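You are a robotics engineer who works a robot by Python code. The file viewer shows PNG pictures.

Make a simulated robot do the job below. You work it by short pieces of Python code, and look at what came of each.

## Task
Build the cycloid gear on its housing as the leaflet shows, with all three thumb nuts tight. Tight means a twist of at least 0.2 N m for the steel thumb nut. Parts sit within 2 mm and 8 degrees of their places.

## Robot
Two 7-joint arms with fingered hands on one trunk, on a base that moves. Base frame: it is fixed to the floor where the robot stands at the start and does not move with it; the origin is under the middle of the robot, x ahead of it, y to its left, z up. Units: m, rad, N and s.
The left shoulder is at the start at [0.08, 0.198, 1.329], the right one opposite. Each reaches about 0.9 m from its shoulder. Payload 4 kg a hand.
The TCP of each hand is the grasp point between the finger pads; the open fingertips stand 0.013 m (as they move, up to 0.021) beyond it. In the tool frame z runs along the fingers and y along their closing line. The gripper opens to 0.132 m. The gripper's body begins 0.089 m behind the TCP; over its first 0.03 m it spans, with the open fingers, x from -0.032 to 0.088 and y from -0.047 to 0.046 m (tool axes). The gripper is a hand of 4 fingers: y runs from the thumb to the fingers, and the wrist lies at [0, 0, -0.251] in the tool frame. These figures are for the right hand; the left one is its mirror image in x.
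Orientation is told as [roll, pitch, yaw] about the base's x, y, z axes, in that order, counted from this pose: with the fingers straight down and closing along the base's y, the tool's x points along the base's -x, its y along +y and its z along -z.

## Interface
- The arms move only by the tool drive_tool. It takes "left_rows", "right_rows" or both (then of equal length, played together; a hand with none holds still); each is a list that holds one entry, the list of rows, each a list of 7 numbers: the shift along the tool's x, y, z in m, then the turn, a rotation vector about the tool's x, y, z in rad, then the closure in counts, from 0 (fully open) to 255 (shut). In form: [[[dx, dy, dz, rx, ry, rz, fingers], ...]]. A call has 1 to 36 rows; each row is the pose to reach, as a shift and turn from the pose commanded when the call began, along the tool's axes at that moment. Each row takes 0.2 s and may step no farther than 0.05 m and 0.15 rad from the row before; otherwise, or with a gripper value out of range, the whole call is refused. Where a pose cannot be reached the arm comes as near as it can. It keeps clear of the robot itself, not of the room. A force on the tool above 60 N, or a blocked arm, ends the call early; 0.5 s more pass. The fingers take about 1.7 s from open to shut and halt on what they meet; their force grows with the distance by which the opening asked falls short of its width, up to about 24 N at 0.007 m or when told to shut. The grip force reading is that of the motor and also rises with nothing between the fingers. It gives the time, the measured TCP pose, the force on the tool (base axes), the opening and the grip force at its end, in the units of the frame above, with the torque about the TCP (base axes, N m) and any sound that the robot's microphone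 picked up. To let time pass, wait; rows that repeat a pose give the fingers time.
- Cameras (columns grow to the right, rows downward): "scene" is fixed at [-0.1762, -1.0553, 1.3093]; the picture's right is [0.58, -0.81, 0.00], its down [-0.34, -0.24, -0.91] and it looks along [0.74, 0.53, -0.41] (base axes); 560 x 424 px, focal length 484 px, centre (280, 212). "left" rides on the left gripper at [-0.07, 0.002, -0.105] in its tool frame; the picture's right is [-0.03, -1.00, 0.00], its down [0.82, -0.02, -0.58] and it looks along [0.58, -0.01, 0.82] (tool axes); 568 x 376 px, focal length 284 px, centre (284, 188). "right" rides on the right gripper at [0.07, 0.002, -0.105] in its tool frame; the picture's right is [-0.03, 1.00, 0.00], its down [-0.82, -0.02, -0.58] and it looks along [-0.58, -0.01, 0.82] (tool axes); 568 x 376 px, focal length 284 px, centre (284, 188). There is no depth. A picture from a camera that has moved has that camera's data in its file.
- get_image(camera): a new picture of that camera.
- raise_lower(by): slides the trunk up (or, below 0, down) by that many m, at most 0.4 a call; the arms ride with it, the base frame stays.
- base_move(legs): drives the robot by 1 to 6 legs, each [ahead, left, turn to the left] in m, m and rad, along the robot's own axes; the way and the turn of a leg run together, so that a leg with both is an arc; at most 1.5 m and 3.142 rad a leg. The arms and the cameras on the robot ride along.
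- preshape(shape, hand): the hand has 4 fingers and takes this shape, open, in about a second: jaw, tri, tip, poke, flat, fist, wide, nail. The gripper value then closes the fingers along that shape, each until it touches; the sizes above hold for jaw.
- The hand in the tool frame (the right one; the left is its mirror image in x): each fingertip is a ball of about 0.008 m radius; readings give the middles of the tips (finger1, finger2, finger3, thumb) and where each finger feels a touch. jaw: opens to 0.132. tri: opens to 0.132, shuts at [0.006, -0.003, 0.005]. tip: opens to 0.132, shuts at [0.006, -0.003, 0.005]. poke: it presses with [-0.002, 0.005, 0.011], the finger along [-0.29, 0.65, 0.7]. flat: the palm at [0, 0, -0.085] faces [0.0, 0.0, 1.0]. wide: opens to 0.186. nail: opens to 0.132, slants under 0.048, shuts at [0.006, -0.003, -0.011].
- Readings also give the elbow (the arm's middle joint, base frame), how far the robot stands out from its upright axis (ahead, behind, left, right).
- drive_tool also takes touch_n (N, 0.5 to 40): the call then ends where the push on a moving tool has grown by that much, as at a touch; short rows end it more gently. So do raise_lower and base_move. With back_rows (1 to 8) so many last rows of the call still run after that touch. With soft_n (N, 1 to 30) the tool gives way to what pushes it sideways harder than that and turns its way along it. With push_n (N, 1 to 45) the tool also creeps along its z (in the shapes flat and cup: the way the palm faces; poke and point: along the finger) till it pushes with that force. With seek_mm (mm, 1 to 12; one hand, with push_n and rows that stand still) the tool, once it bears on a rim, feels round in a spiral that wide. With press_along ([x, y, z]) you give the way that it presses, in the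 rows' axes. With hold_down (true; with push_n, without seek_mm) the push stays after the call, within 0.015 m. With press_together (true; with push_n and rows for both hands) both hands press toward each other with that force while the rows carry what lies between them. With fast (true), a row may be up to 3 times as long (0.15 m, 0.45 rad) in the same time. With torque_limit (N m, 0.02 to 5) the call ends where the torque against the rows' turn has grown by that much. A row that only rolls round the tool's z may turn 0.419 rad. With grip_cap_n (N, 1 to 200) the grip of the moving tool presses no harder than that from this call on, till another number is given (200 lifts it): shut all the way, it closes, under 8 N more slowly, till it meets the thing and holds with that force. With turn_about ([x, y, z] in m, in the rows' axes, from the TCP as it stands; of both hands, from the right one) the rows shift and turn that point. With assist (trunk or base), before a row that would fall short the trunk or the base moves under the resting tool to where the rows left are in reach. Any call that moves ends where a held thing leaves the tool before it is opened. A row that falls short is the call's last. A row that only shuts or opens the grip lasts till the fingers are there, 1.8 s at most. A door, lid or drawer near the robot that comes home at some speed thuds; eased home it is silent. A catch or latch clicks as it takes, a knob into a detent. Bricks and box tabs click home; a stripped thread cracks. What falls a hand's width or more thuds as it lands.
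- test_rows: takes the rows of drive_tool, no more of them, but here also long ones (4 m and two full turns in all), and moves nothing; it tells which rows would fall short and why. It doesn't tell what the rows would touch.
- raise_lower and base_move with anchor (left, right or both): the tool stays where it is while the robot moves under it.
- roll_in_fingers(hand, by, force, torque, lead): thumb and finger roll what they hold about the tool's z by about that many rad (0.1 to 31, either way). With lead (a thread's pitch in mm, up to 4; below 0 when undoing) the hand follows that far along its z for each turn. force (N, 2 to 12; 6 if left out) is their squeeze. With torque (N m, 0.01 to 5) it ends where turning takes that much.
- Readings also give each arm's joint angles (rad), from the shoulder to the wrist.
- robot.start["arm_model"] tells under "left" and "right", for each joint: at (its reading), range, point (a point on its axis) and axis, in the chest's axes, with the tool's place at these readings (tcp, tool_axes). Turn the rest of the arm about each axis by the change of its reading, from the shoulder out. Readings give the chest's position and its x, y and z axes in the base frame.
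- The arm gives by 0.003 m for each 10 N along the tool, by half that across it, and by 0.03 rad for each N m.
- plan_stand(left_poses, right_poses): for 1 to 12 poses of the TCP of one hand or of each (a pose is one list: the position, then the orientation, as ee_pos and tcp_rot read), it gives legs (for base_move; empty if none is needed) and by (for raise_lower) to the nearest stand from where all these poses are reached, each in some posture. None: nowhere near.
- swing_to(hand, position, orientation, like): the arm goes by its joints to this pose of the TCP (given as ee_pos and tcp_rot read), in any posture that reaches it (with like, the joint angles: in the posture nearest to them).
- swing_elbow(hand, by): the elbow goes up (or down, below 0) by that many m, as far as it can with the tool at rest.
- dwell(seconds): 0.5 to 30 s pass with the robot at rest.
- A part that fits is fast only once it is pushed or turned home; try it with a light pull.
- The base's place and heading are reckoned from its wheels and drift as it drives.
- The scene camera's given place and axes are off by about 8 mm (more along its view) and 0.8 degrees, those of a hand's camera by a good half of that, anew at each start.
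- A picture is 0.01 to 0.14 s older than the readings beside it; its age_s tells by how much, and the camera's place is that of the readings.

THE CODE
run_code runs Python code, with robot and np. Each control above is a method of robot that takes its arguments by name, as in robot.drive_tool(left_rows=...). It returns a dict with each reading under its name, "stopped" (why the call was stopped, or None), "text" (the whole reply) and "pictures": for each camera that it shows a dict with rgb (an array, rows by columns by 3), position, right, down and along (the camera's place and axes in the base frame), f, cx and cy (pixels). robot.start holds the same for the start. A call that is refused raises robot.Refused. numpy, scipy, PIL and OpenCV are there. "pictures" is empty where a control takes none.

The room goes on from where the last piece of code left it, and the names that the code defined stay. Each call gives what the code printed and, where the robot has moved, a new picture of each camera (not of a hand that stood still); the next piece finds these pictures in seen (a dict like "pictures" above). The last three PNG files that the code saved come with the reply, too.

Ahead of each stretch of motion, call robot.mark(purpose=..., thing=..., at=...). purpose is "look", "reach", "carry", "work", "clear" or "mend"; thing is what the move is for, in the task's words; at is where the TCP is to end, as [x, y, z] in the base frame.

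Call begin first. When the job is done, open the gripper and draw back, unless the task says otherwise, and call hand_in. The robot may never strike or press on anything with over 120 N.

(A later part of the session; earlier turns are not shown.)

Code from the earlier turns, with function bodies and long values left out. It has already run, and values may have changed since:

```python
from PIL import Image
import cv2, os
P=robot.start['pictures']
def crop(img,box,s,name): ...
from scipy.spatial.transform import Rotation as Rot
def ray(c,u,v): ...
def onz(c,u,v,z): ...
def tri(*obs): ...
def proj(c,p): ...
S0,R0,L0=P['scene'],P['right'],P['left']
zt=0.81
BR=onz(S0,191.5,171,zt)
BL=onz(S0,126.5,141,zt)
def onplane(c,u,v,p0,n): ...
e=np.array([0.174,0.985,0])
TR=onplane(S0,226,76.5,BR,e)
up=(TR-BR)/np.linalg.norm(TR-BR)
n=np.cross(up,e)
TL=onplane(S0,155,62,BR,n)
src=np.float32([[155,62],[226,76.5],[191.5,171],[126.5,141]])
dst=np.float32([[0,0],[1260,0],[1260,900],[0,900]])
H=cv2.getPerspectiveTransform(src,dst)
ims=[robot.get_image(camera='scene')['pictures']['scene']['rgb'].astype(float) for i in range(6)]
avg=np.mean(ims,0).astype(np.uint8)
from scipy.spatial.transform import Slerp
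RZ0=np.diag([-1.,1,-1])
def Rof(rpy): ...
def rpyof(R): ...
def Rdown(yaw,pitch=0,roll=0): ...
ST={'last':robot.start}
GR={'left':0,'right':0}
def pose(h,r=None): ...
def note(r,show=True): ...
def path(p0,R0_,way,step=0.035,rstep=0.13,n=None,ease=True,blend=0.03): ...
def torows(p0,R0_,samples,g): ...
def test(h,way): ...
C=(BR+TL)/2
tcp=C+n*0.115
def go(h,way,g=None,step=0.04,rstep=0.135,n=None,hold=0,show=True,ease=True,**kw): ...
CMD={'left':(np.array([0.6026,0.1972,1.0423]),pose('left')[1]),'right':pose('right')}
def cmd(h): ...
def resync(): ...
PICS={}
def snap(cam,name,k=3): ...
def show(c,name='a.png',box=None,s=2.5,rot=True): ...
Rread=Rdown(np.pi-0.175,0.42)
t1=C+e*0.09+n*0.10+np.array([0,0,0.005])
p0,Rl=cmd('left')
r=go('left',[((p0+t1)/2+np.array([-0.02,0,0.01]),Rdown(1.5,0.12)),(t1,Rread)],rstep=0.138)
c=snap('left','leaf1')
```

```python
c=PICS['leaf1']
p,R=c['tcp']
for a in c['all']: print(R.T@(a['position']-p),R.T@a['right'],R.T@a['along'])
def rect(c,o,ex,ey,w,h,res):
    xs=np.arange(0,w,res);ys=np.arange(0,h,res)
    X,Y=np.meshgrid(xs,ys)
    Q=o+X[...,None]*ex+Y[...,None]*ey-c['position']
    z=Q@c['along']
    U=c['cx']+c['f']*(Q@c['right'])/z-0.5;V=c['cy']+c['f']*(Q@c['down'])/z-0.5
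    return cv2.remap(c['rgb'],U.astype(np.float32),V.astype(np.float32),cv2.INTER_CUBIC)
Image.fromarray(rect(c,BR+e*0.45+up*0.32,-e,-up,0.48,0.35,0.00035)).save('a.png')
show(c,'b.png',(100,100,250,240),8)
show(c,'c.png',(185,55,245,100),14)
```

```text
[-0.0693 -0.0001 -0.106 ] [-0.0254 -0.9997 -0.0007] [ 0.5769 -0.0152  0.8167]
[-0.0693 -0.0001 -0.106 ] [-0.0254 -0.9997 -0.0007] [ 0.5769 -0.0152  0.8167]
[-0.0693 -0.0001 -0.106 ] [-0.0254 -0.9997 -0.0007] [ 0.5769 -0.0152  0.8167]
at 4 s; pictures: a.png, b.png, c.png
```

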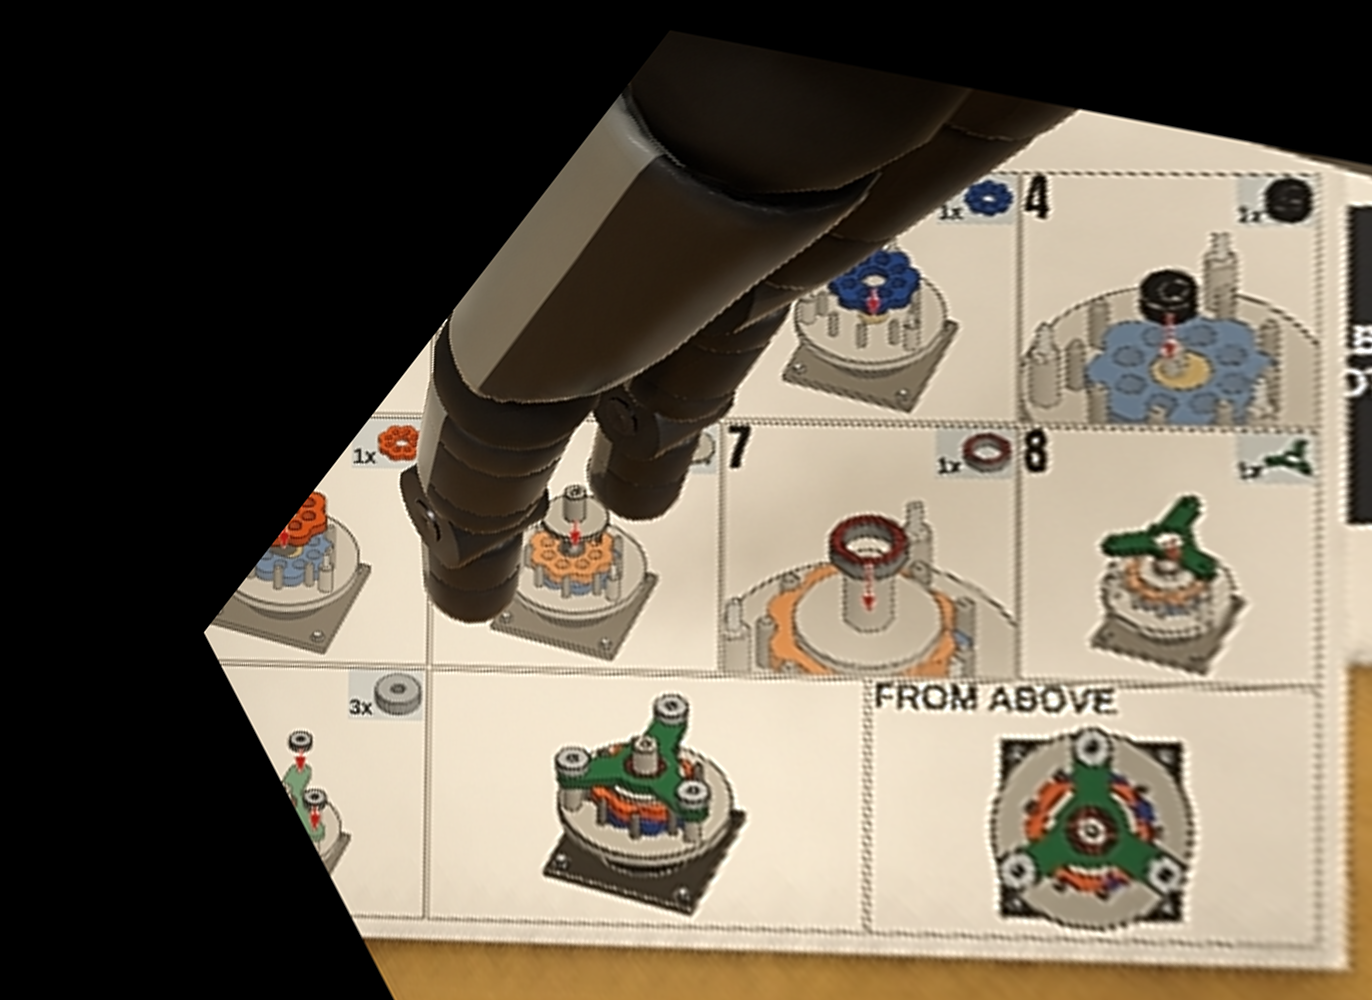

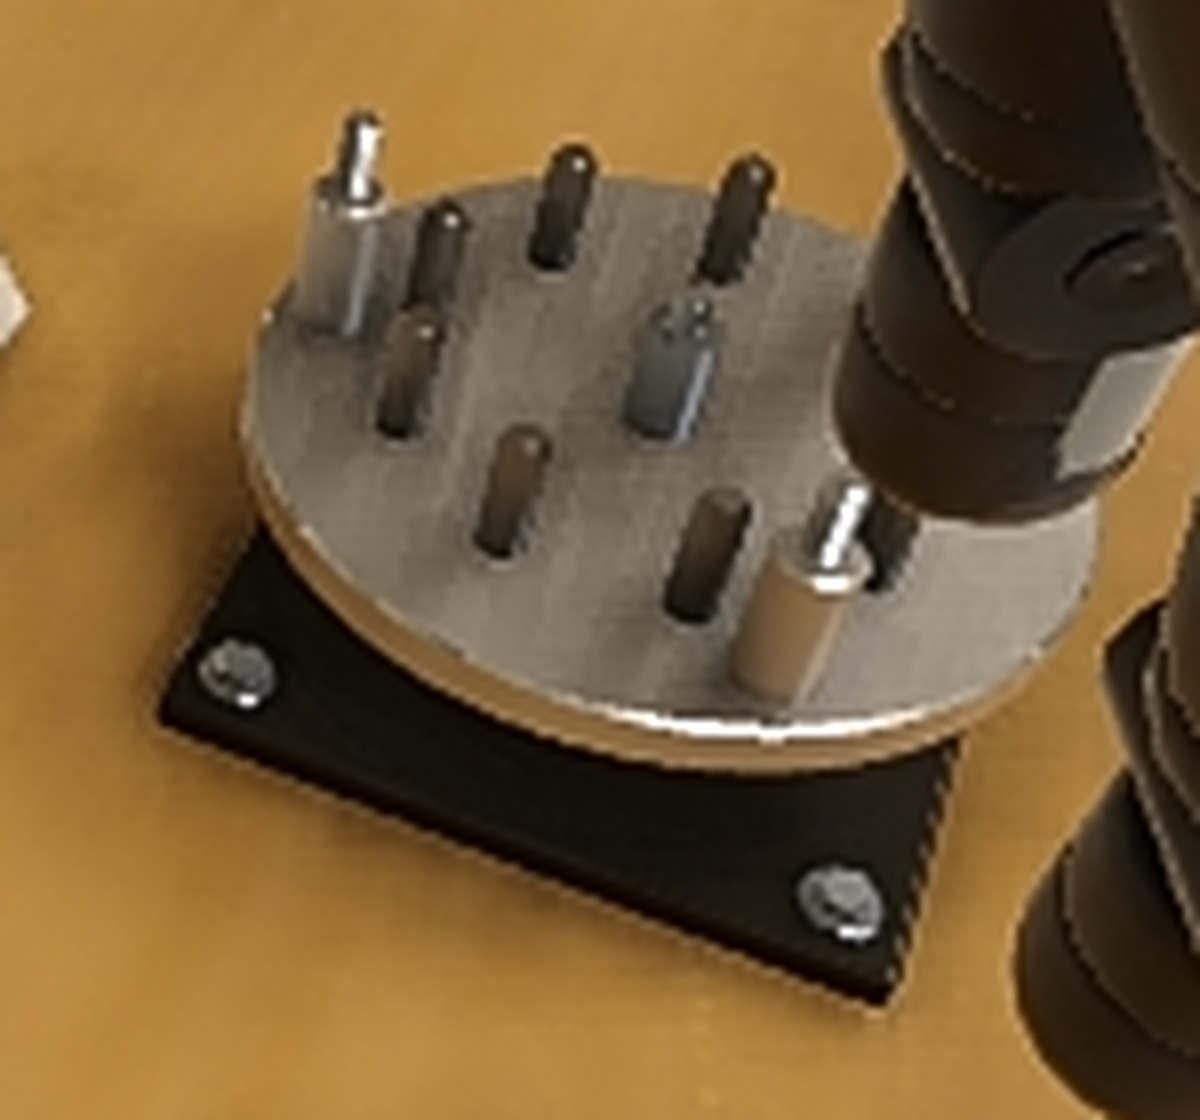

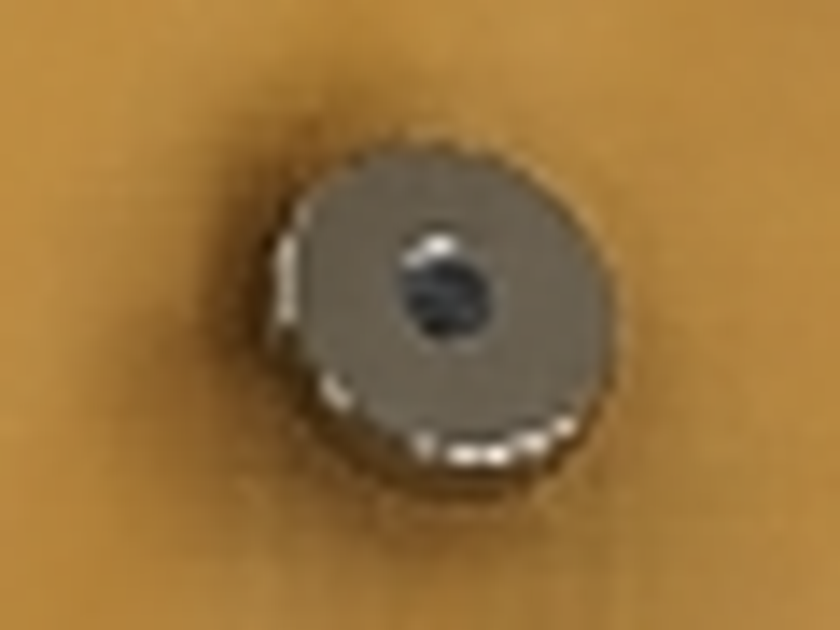

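```python
TH=-0.175
U=np.array([np.cos(TH),np.sin(TH),0]);V=np.array([-np.sin(TH),np.cos(TH),0]);Z=np.array([0,0,1.])
def uv(u,v,z=0): return U*u+V*v+Z*z
def touv(p): return np.array([p@U,p@V,p[2]])
def leg_to(x,y,th,frm=None):
    x0,y0,t0=frm if frm is not None else ST['last']['robot x, y, heading']
    d=np.array([[np.cos(t0),np.sin(t0)],[-np.sin(t0),np.cos(t0)]])@np.array([x-x0,y-y0]);a=th-t0
    if abs(a)>1e-4:
        M=np.array([[np.sin(a),-(1-np.cos(a))],[1-np.cos(a),np.sin(a)]])/a;d=np.linalg.solve(M,d)
    return [float(d[0]),float(d[1]),float(a)]
def reachok(h,way,p0R=None):
    p0,R0_=cmd(h)
    rows=torows(p0,R0_,[(np.array(p,float),R) for p,R in way],GR[h])
    t=robot.test_rows(**{h+'_rows':[rows]})['text']
    ok='every row is in reach' in t
    if not ok: print('NOT OK',t)
    return ok
A=uv(0.22,-0.02)
lg=leg_to(A[0],A[1],TH);print(lg)
robot.mark(purpose='look',thing='leaflet',at=t1.tolist())
r=note(robot.base_move(legs=[lg],anchor='left'));resync();print(r['text'])
if reachok('left',[(t1,Rread)]):
    r=go('left',[(t1,Rread)])
    c=snap('left','leaf2');show(c)
    p,R=c['tcp'];print(R.T@(c['position']-p))
```

```text
[0.21753375618502319, -0.039376813304293226, -0.16999999999999998]
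t 8.8 stopped None base [0.212, -0.0581, -0.162]
  left [0.7438 0.2502 1.0241] [-0.049  0.201  1.899] F [-0.1, -0.1, 0.2] T [-0.04, -0.01, -0.01] w 0.1319 g 0.1
  right [ 0.569  -0.3459  0.987 ] [ 0.     0.002 -0.164] F [-1.3, 0.3, 0.3] T [0.01, 0.01, 0.01] w 0.132 g 0.1
time: 8.8
left_ee_pos: [0.7438, 0.2502, 1.0241]
left_tcp_rot: [-0.049, 0.201, 1.899]
left_force: [-0.1, -0.1, 0.2]
left_ft_torque: [-0.04, -0.01, -0.01]
left_width: 0.1319
left_grip_force: 0.1
left_shape: jaw
left_fingertips: [[-0.0177, 0.0742, 0.0055], [0.0176, 0.074, 0.0052], [0.0177, -0.0735, 0.0044], [-0.0181, -0.0738, 0.0052]]
left_joint angles: [0.574, -0.148, 1.384, 0.878, 2.059, 2.882, -1.278]
left_elbow: [0.4553, 0.1804, 1.1419]
right_ee_pos: [0.569, -0.3459, 0.987]
right_tcp_rot: [0.0, 0.002, -0.164]
right_force: [-1.3, 0.3, 0.3]
right_ft_torque: [0.01, 0.01, 0.01]
right_width: 0.132
right_grip_force: 0.1
right_shape: jaw
right_fingertips: [[0.018, 0.0744, 0.0051], [-0.0173, 0.0739, 0.005], [-0.0179, -0.0738, 0.0049], [0.0181, -0.0738, 0.0048]]
right_joint angles: [0.091, -0.771, 1.621, 1.21, 1.852, 2.855, 0.19]
right_elbow: [0.2898, -0.2746, 1.126]
trunk travel left (down, up): [-0.741, 0.099]
robot x, y, heading: [0.212, -0.0581, -0.162]
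stands out: [0.561, 0.275, 0.497, 0.309]
chest position: [0.2137, -0.0575, 1.3313]
chest axes: [[0.9865, -0.1637, -0.0015], [0.1637, 0.9865, -0.0007], [0.0016, 0.0004, 1.0]]
t 11.6 stopped None base [0.2119, -0.0581, -0.162]
  left [0.8491 0.2768 1.0024] [-0.001  0.419  2.962] F [-0.9, 0.1, 0.2] T [0.0, -0.01, 0.01] w 0.1319 g 0.1
  right [ 0.5693 -0.3459  0.9868] [ 0.     0.002 -0.164] F [-0.7, -0.9, -1.1] T [0.0, -0.01, 0.03] w 0.132 g 0.0
[-0.0696 -0.0004 -0.1046]
at 12 s; pictures: scene, right, left, a.png
```

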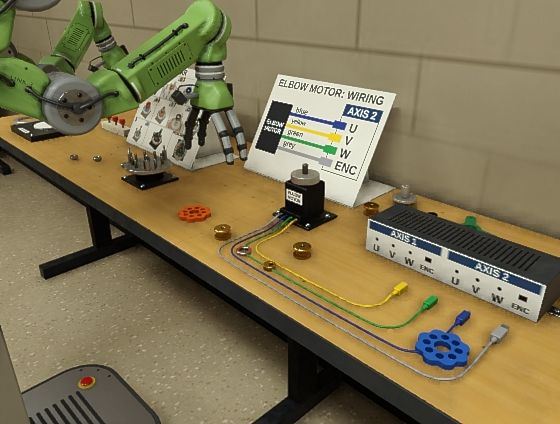

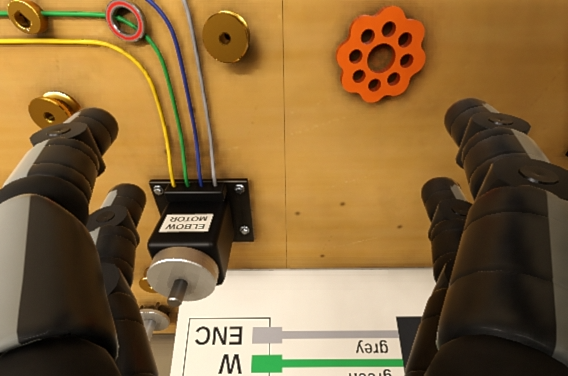

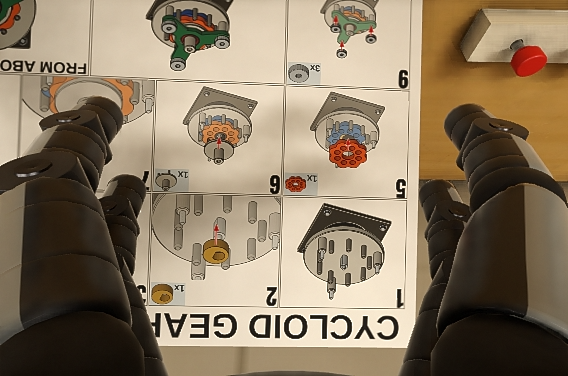

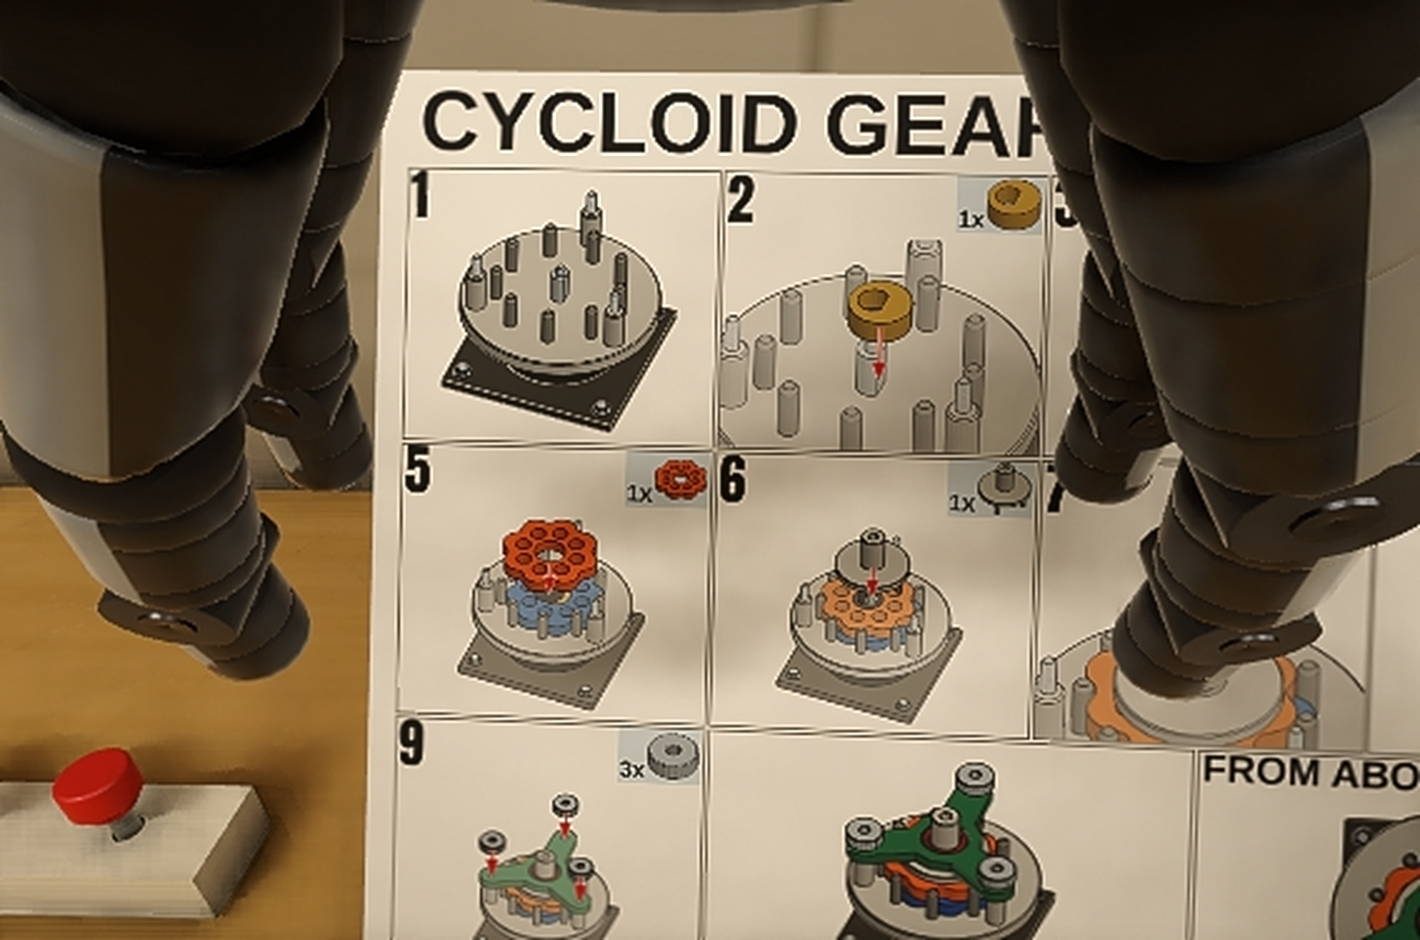

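```python
c=snap('left','leaf2',8)
show(c,'a.png',(145,190,412,312),5.5)
show(c,'b.png',(145,78,412,200),5.5)
cr=snap('right','r1',6)
show(cr,'c.png',(0,0,160,60),9)
p,R=cr['tcp'];print(R.T@(cr['position']-p))
```

```text
[ 0.0715  0.0024 -0.1045]
at 12 s; pictures: a.png, b.png, c.png
```

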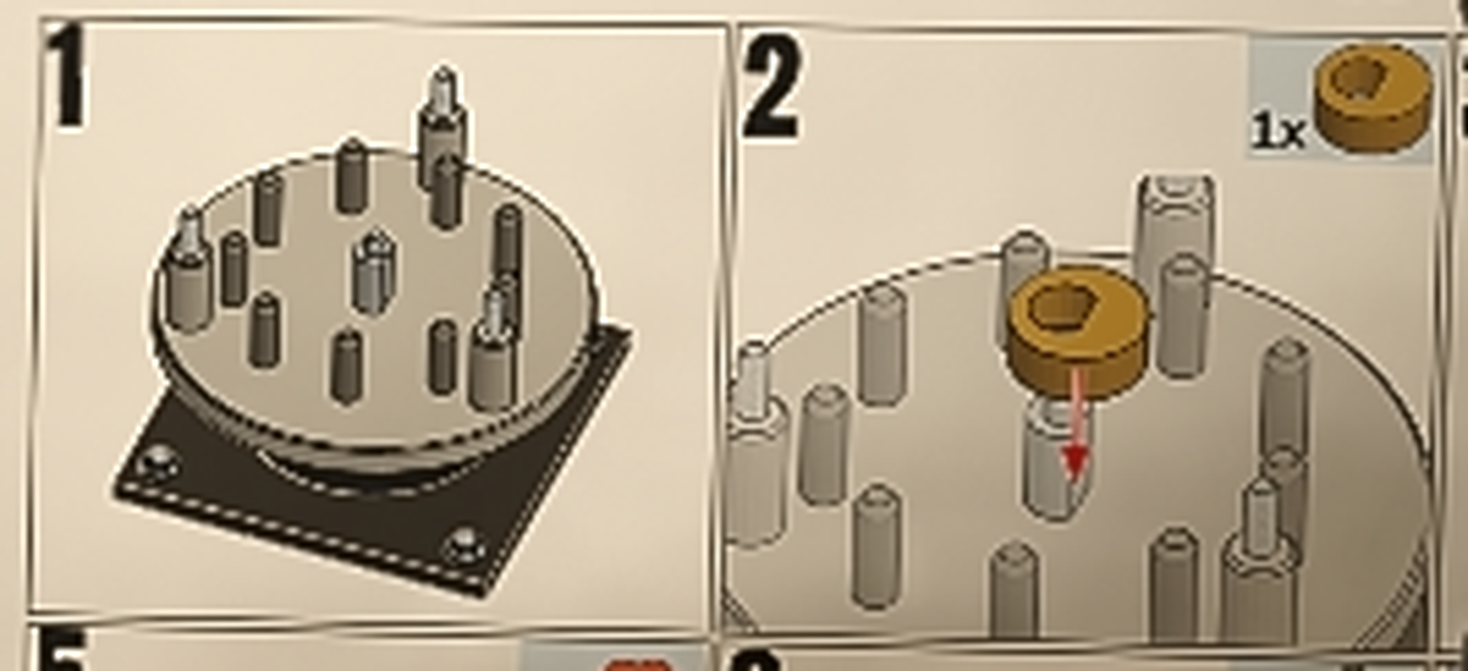

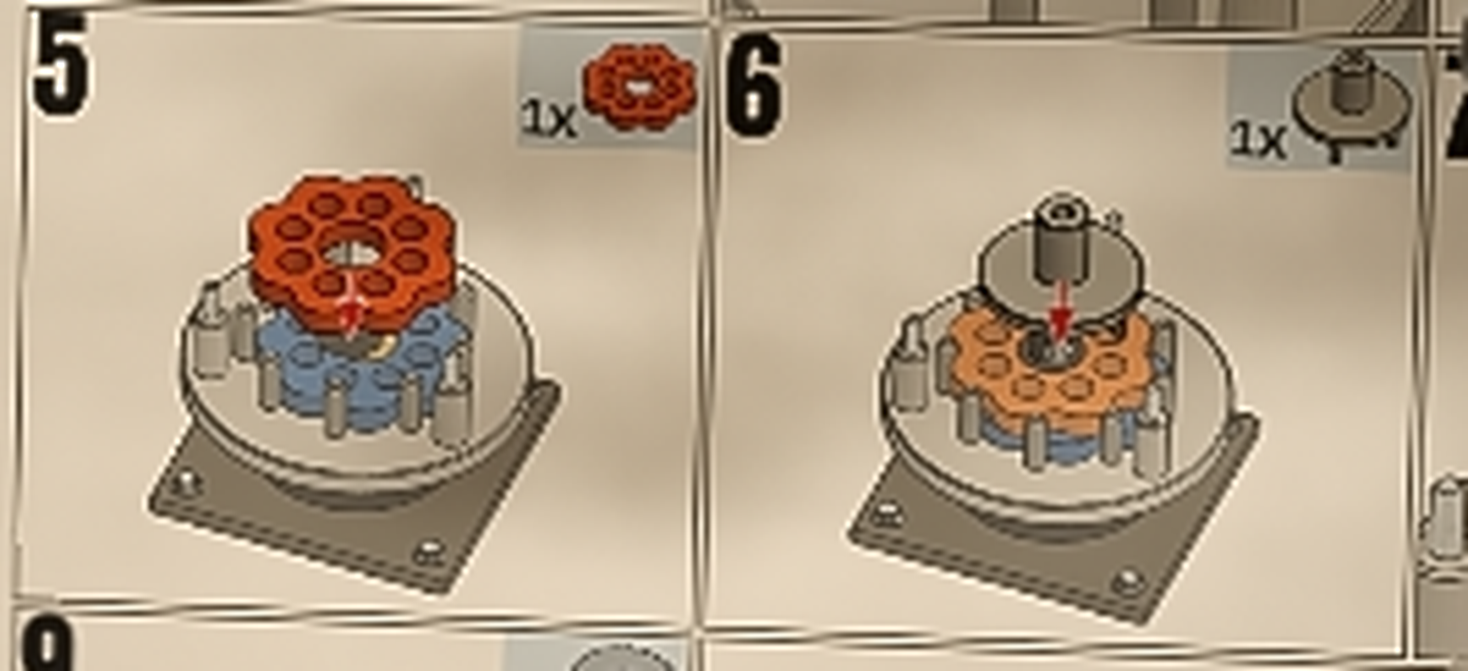

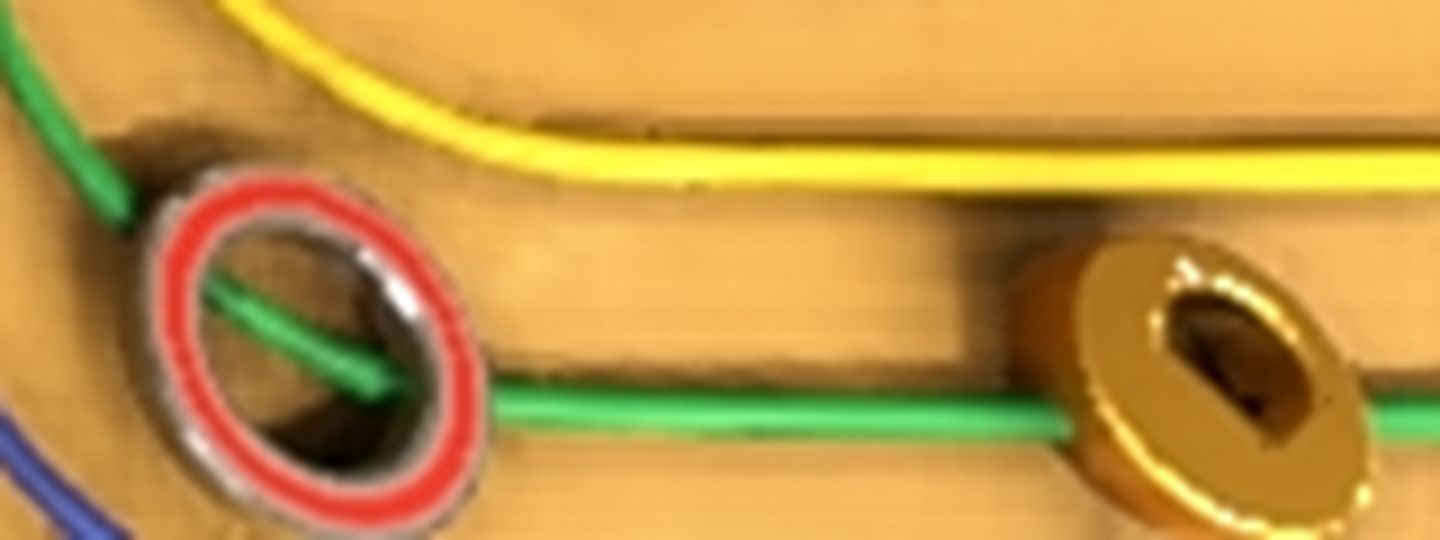

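```python
cr=PICS['r1']
print('orange',tri((cr,381.5,58.5),(R0,262,214.5)))
print('brass spool',tri((cr,226,39),(R0,148.5,197.5)))
print('table dots',tri((cr,297.5,213),(R0,207,291.7)),tri((cr,353,204),(R0,242,289.7)),tri((cr,399.5,227),(R0,287,308)))
def top(c,ctr,half,res=None,name=None,grid=0.005,yaw=0):
    """top view: image up = +x (rotated by yaw), image left=+y"""
    res=res or 2*half/900
    ex=np.array([np.sin(yaw),-np.cos(yaw),0]);ey=np.array([-np.cos(yaw),-np.sin(yaw),0])
    im=rect(c,np.array(ctr)-ex*half-ey*half,ex,ey,2*half,2*half,res).copy()
    if grid:
        k=int(half/grid)
        for i in range(-k,k+1):
            for j in range(-k,k+1):
                cv2.circle(im,(int(round((half+i*grid)/res)),int(round((half+j*grid)/res))),3 if i==0 and j==0 else 1,(0,255,255),-1)
    if name: Image.fromarray(im).save(name)
    return im
o=onz(cr,381.5,58.5,0.82);print(o)
top(cr,o,0.045,name='a.png')
o=onz(cr,23.5,16.5,0.82);print(o)
top(cr,o,0.02,name='b.png')
```

```text
orange (array([ 0.5659, -0.2573,  0.814 ]), [0.002441233085773358, 0.0024412330857733243])
brass spool (array([ 0.5239, -0.3866,  0.8271]), [0.0010249094981809664, 0.0010249094981807374])
table dots (array([ 0.7384, -0.3617,  0.805 ]), [0.0021964735920325506, 0.002196473592032535]) (array([ 0.7177, -0.2959,  0.8219]), [0.007360678088362561, 0.007360678088362475]) (array([ 0.7864, -0.2302,  0.8071]), [0.0022299074092900386, 0.002229907409289924])
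[ 0.5659 -0.2569  0.82  ]
[ 0.4781 -0.545   0.82  ]
at 12 s; pictures: a.png, b.png
```

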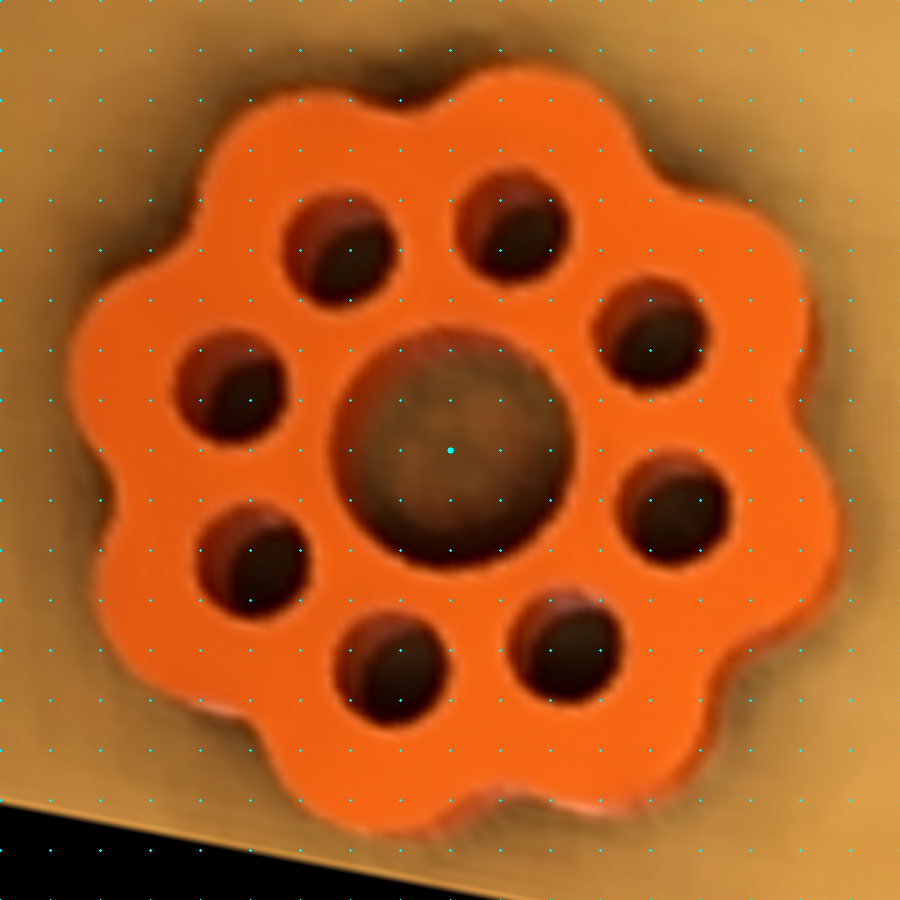

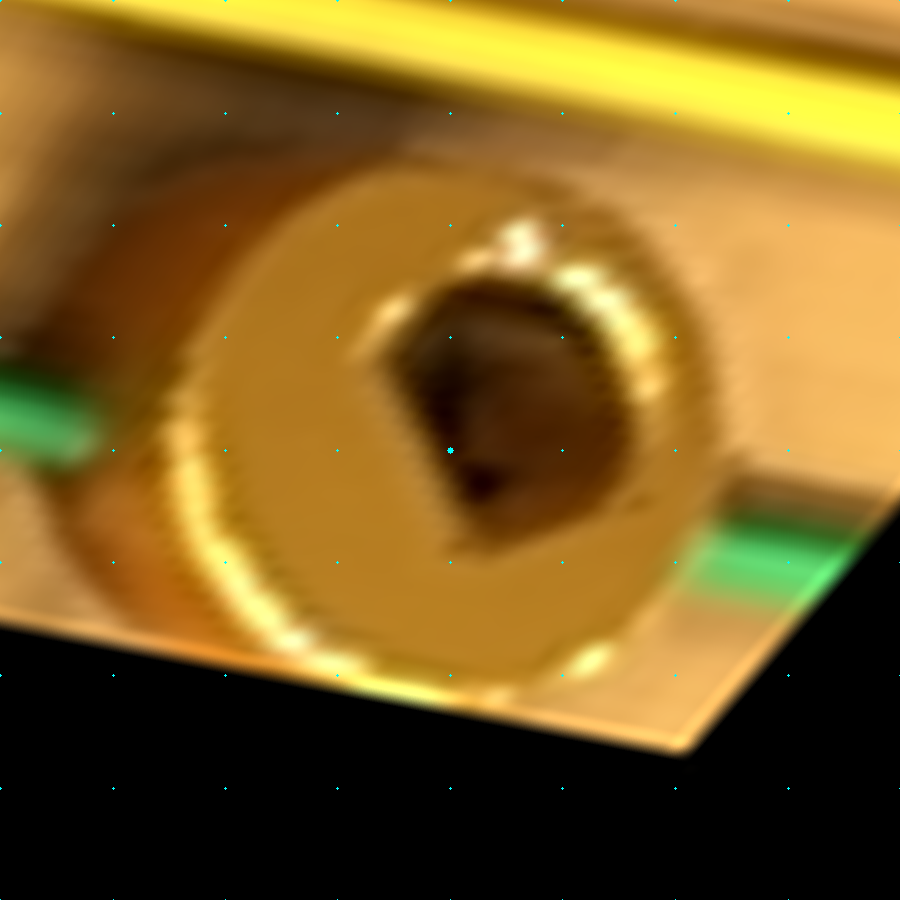

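```python
c=PICS['leaf1']
def unrot(box,s,x,y): return box[2]-x/s, box[3]-y/s
b=(100,100,250,240)
def unr0(x,y): return 368+x/6,y/6
# pin bases seen in both leaf1 and the start picture
for nm,a,b0 in (('postA top',(853,488),(440,14)),('pin',(690,603),(505,108)),('bolt',(841,901),(195,130))):
    print(nm,tri((c,*unrot(b,8,*a)),(L0,*unr0(*b0))))
for z in (0.835,0.84,0.845):
    print(z,'shaft',onz(c,*unrot(b,8,660,420),z),[onz(c,*unrot(b,8,*q),z)[:2] for q in ((550,258),(715,272),(397,425),(497,545),(690,603),(772,675),(330,320))])
s=snap('scene','s1',6)
show(s,'a.png',(110,135,190,195),14,rot=False)
print('nut3',onz(c,213.3,78.7,0.815))
```

```text
postA top (array([0.6649, 0.0855, 0.8971]), [0.004559448133290237, 0.004559448133290177])
pin (array([0.6586, 0.0245, 0.806 ]), [0.005288655283005245, 0.005288655283004977])
bolt (array([0.6441, 0.0818, 0.8103]), [0.00544072014376933, 0.005440720143769531])
0.835 shaft [0.6761 0.0101 0.835 ] [array([ 0.6984, -0.0292]), array([ 0.6695, -0.0338]), array([0.7185, 0.0248]), array([0.6989, 0.0486]), array([0.6686, 0.0523]), array([0.6559, 0.0639]), array([0.7341, 0.0005])]
0.84 shaft [0.6768 0.0159 0.84  ] [array([ 0.6987, -0.0227]), array([ 0.6703, -0.0272]), array([0.7184, 0.0303]), array([0.6991, 0.0537]), array([0.6695, 0.0573]), array([0.657 , 0.0687]), array([0.7337, 0.0064])]
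0.845 shaft [0.6775 0.0216 0.845 ] [array([ 0.699 , -0.0162]), array([ 0.6711, -0.0206]), array([0.7184, 0.0358]), array([0.6994, 0.0588]), array([0.6703, 0.0623]), array([0.6581, 0.0735]), array([0.7334, 0.0124])]
nut3 [0.7068 0.1754 0.815 ]
at 12 s; pictures: a.png
```

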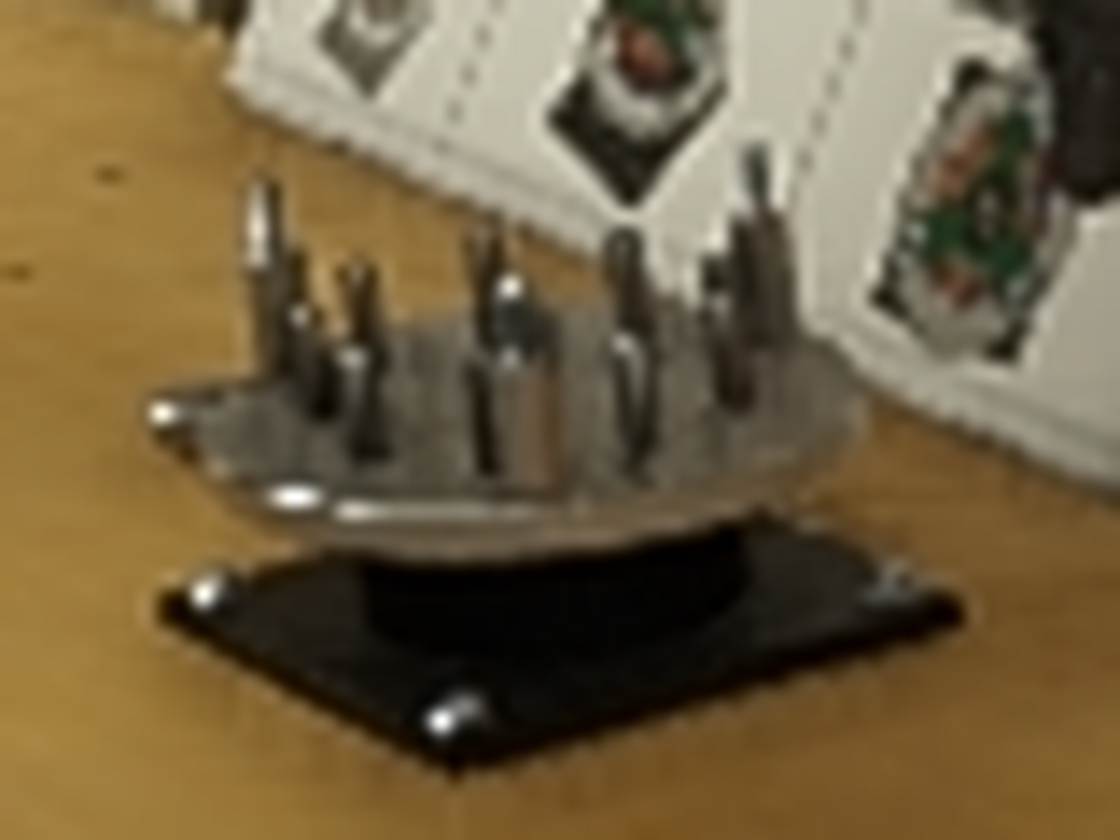

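```python
Hc=np.array([0.678,0.022,0.847])
Rl=Rdown(np.pi/2+TH+0.25)
tl=np.array([0.680,0.030,0.915])
way=[(np.array([0.725,0.11,0.975]),Rdown(2.0,0.12)),(tl,Rl)]
if reachok('left',way):
    robot.mark(purpose='look',thing='housing and its shaft',at=tl.tolist())
    r=go('left',way,step=0.035)
    c=snap('left','h1',6);show(c)
    p,R=c['tcp'];print(R.T@(c['position']-p))
```

```text
t 15.1 stopped None base [0.2119, -0.0581, -0.162]
  left [0.6822 0.0322 0.9134] [ 0.001 -0.001  1.652] F [-0.9, -0.7, 0.5] T [0.0, 0.04, -0.01] w 0.1319 g 0.0
  right [ 0.5679 -0.3463  0.9871] [ 0.     0.002 -0.164] F [0.1, 0.0, -1.1] T [-0.01, -0.01, 0.01] w 0.132 g 0.1
[-0.07    0.003  -0.1036]
at 15 s; pictures: scene, left, a.png
```

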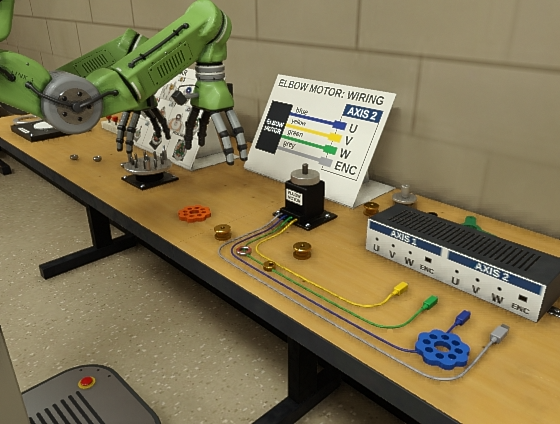

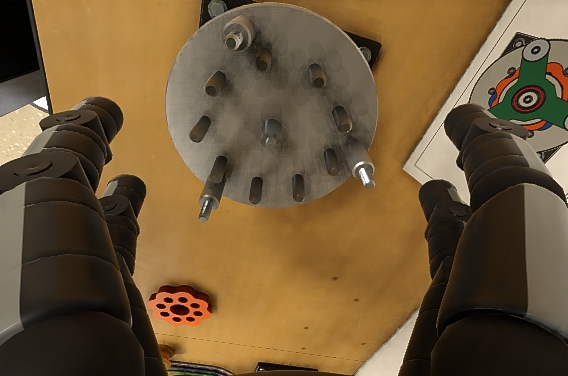

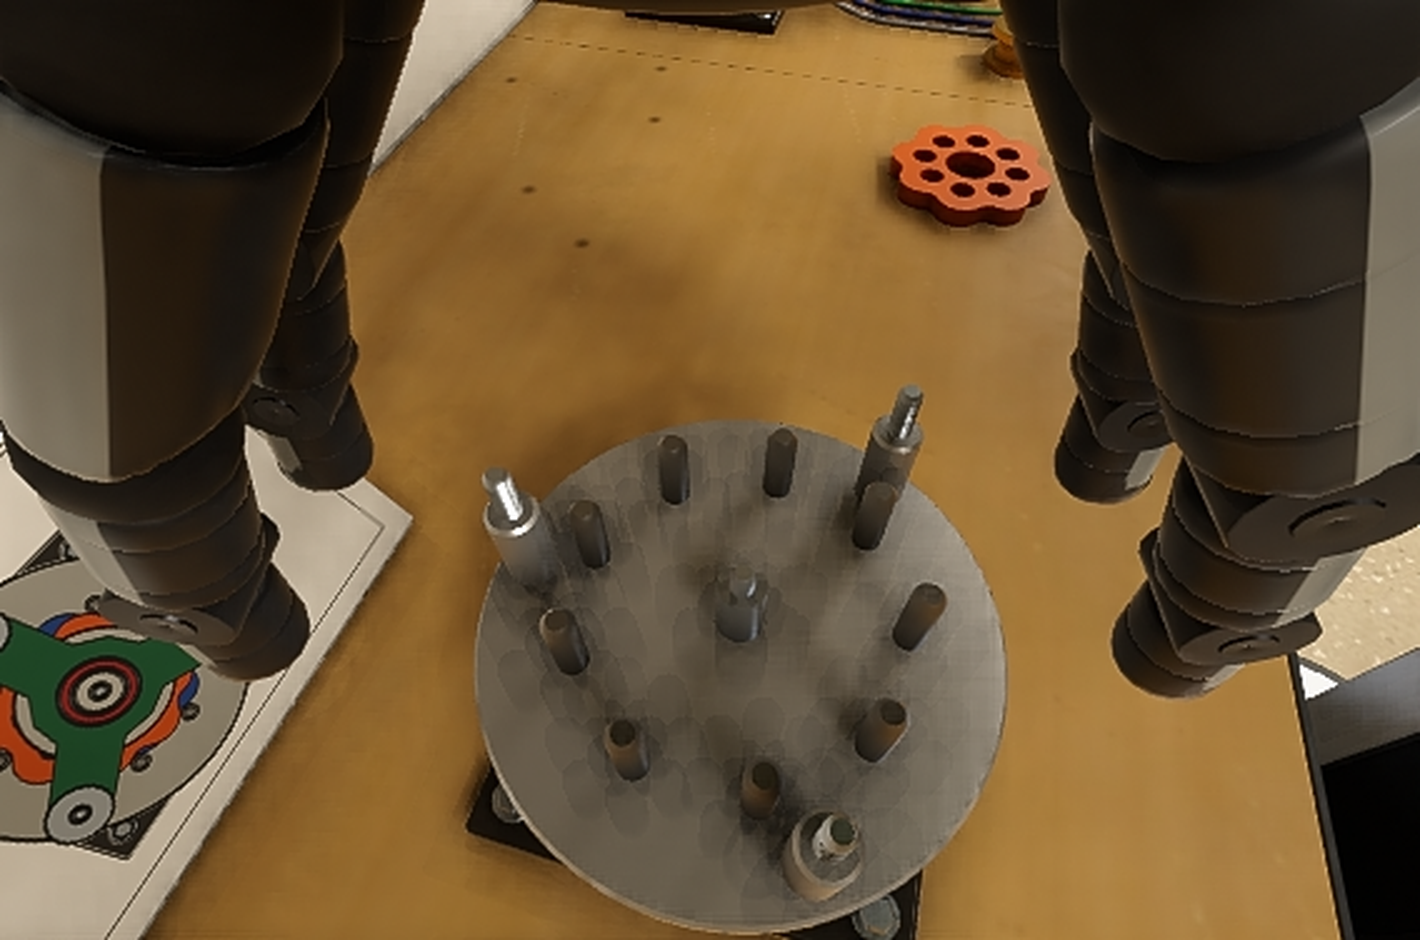

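```python
c=snap('left','h1',16)
def zoom(c,box,s,name,lo=None,hi=None,rot=False,ticks=10,over=None):
    a=c['rgb'][box[1]:box[3],box[0]:box[2]].astype(np.float32)
    if lo is not None: a=np.clip((a-lo)/(hi-lo),0,1)*255
    a=cv2.resize(a,None,fx=s,fy=s,interpolation=cv2.INTER_CUBIC)
    a=np.ascontiguousarray(np.clip(a,0,255).astype(np.uint8))
    if over:
        for pts,col in over:
            for q in np.atleast_2d(pts):
                cv2.circle(a,(int(round((q[0]-box[0])*s)),int(round((q[1]-box[1])*s))),1,col,-1)
    if ticks:
        for x in range((box[0]+ticks-1)//ticks*ticks,box[2],ticks):
            X=int((x-box[0])*s);cv2.line(a,(X,0),(X,8),(0,255,255),1);cv2.putText(a,str(x),(X-12,22),0,0.42,(0,255,255),1)
        for y in range((box[1]+ticks-1)//ticks*ticks,box[3],ticks):
            Y=int((y-box[1])*s);cv2.line(a,(0,Y),(8,Y),(0,255,255),1);cv2.putText(a,str(y),(10,Y+4),0,0.42,(0,255,255),1)
    if rot: a=a[::-1,::-1]
    if name: Image.fromarray(a).save(name)
    return a
zoom(c,(250,110,294,160),20,'a.png',40,130,ticks=5)
zoom(c,(160,0,390,230),5,'b.png',10,170)
zoom(PICS['leaf1'],(150,170,184,204),28,'c.png',40,190,ticks=5)
```

```text
at 15 s; pictures: a.png, b.png, c.png
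```

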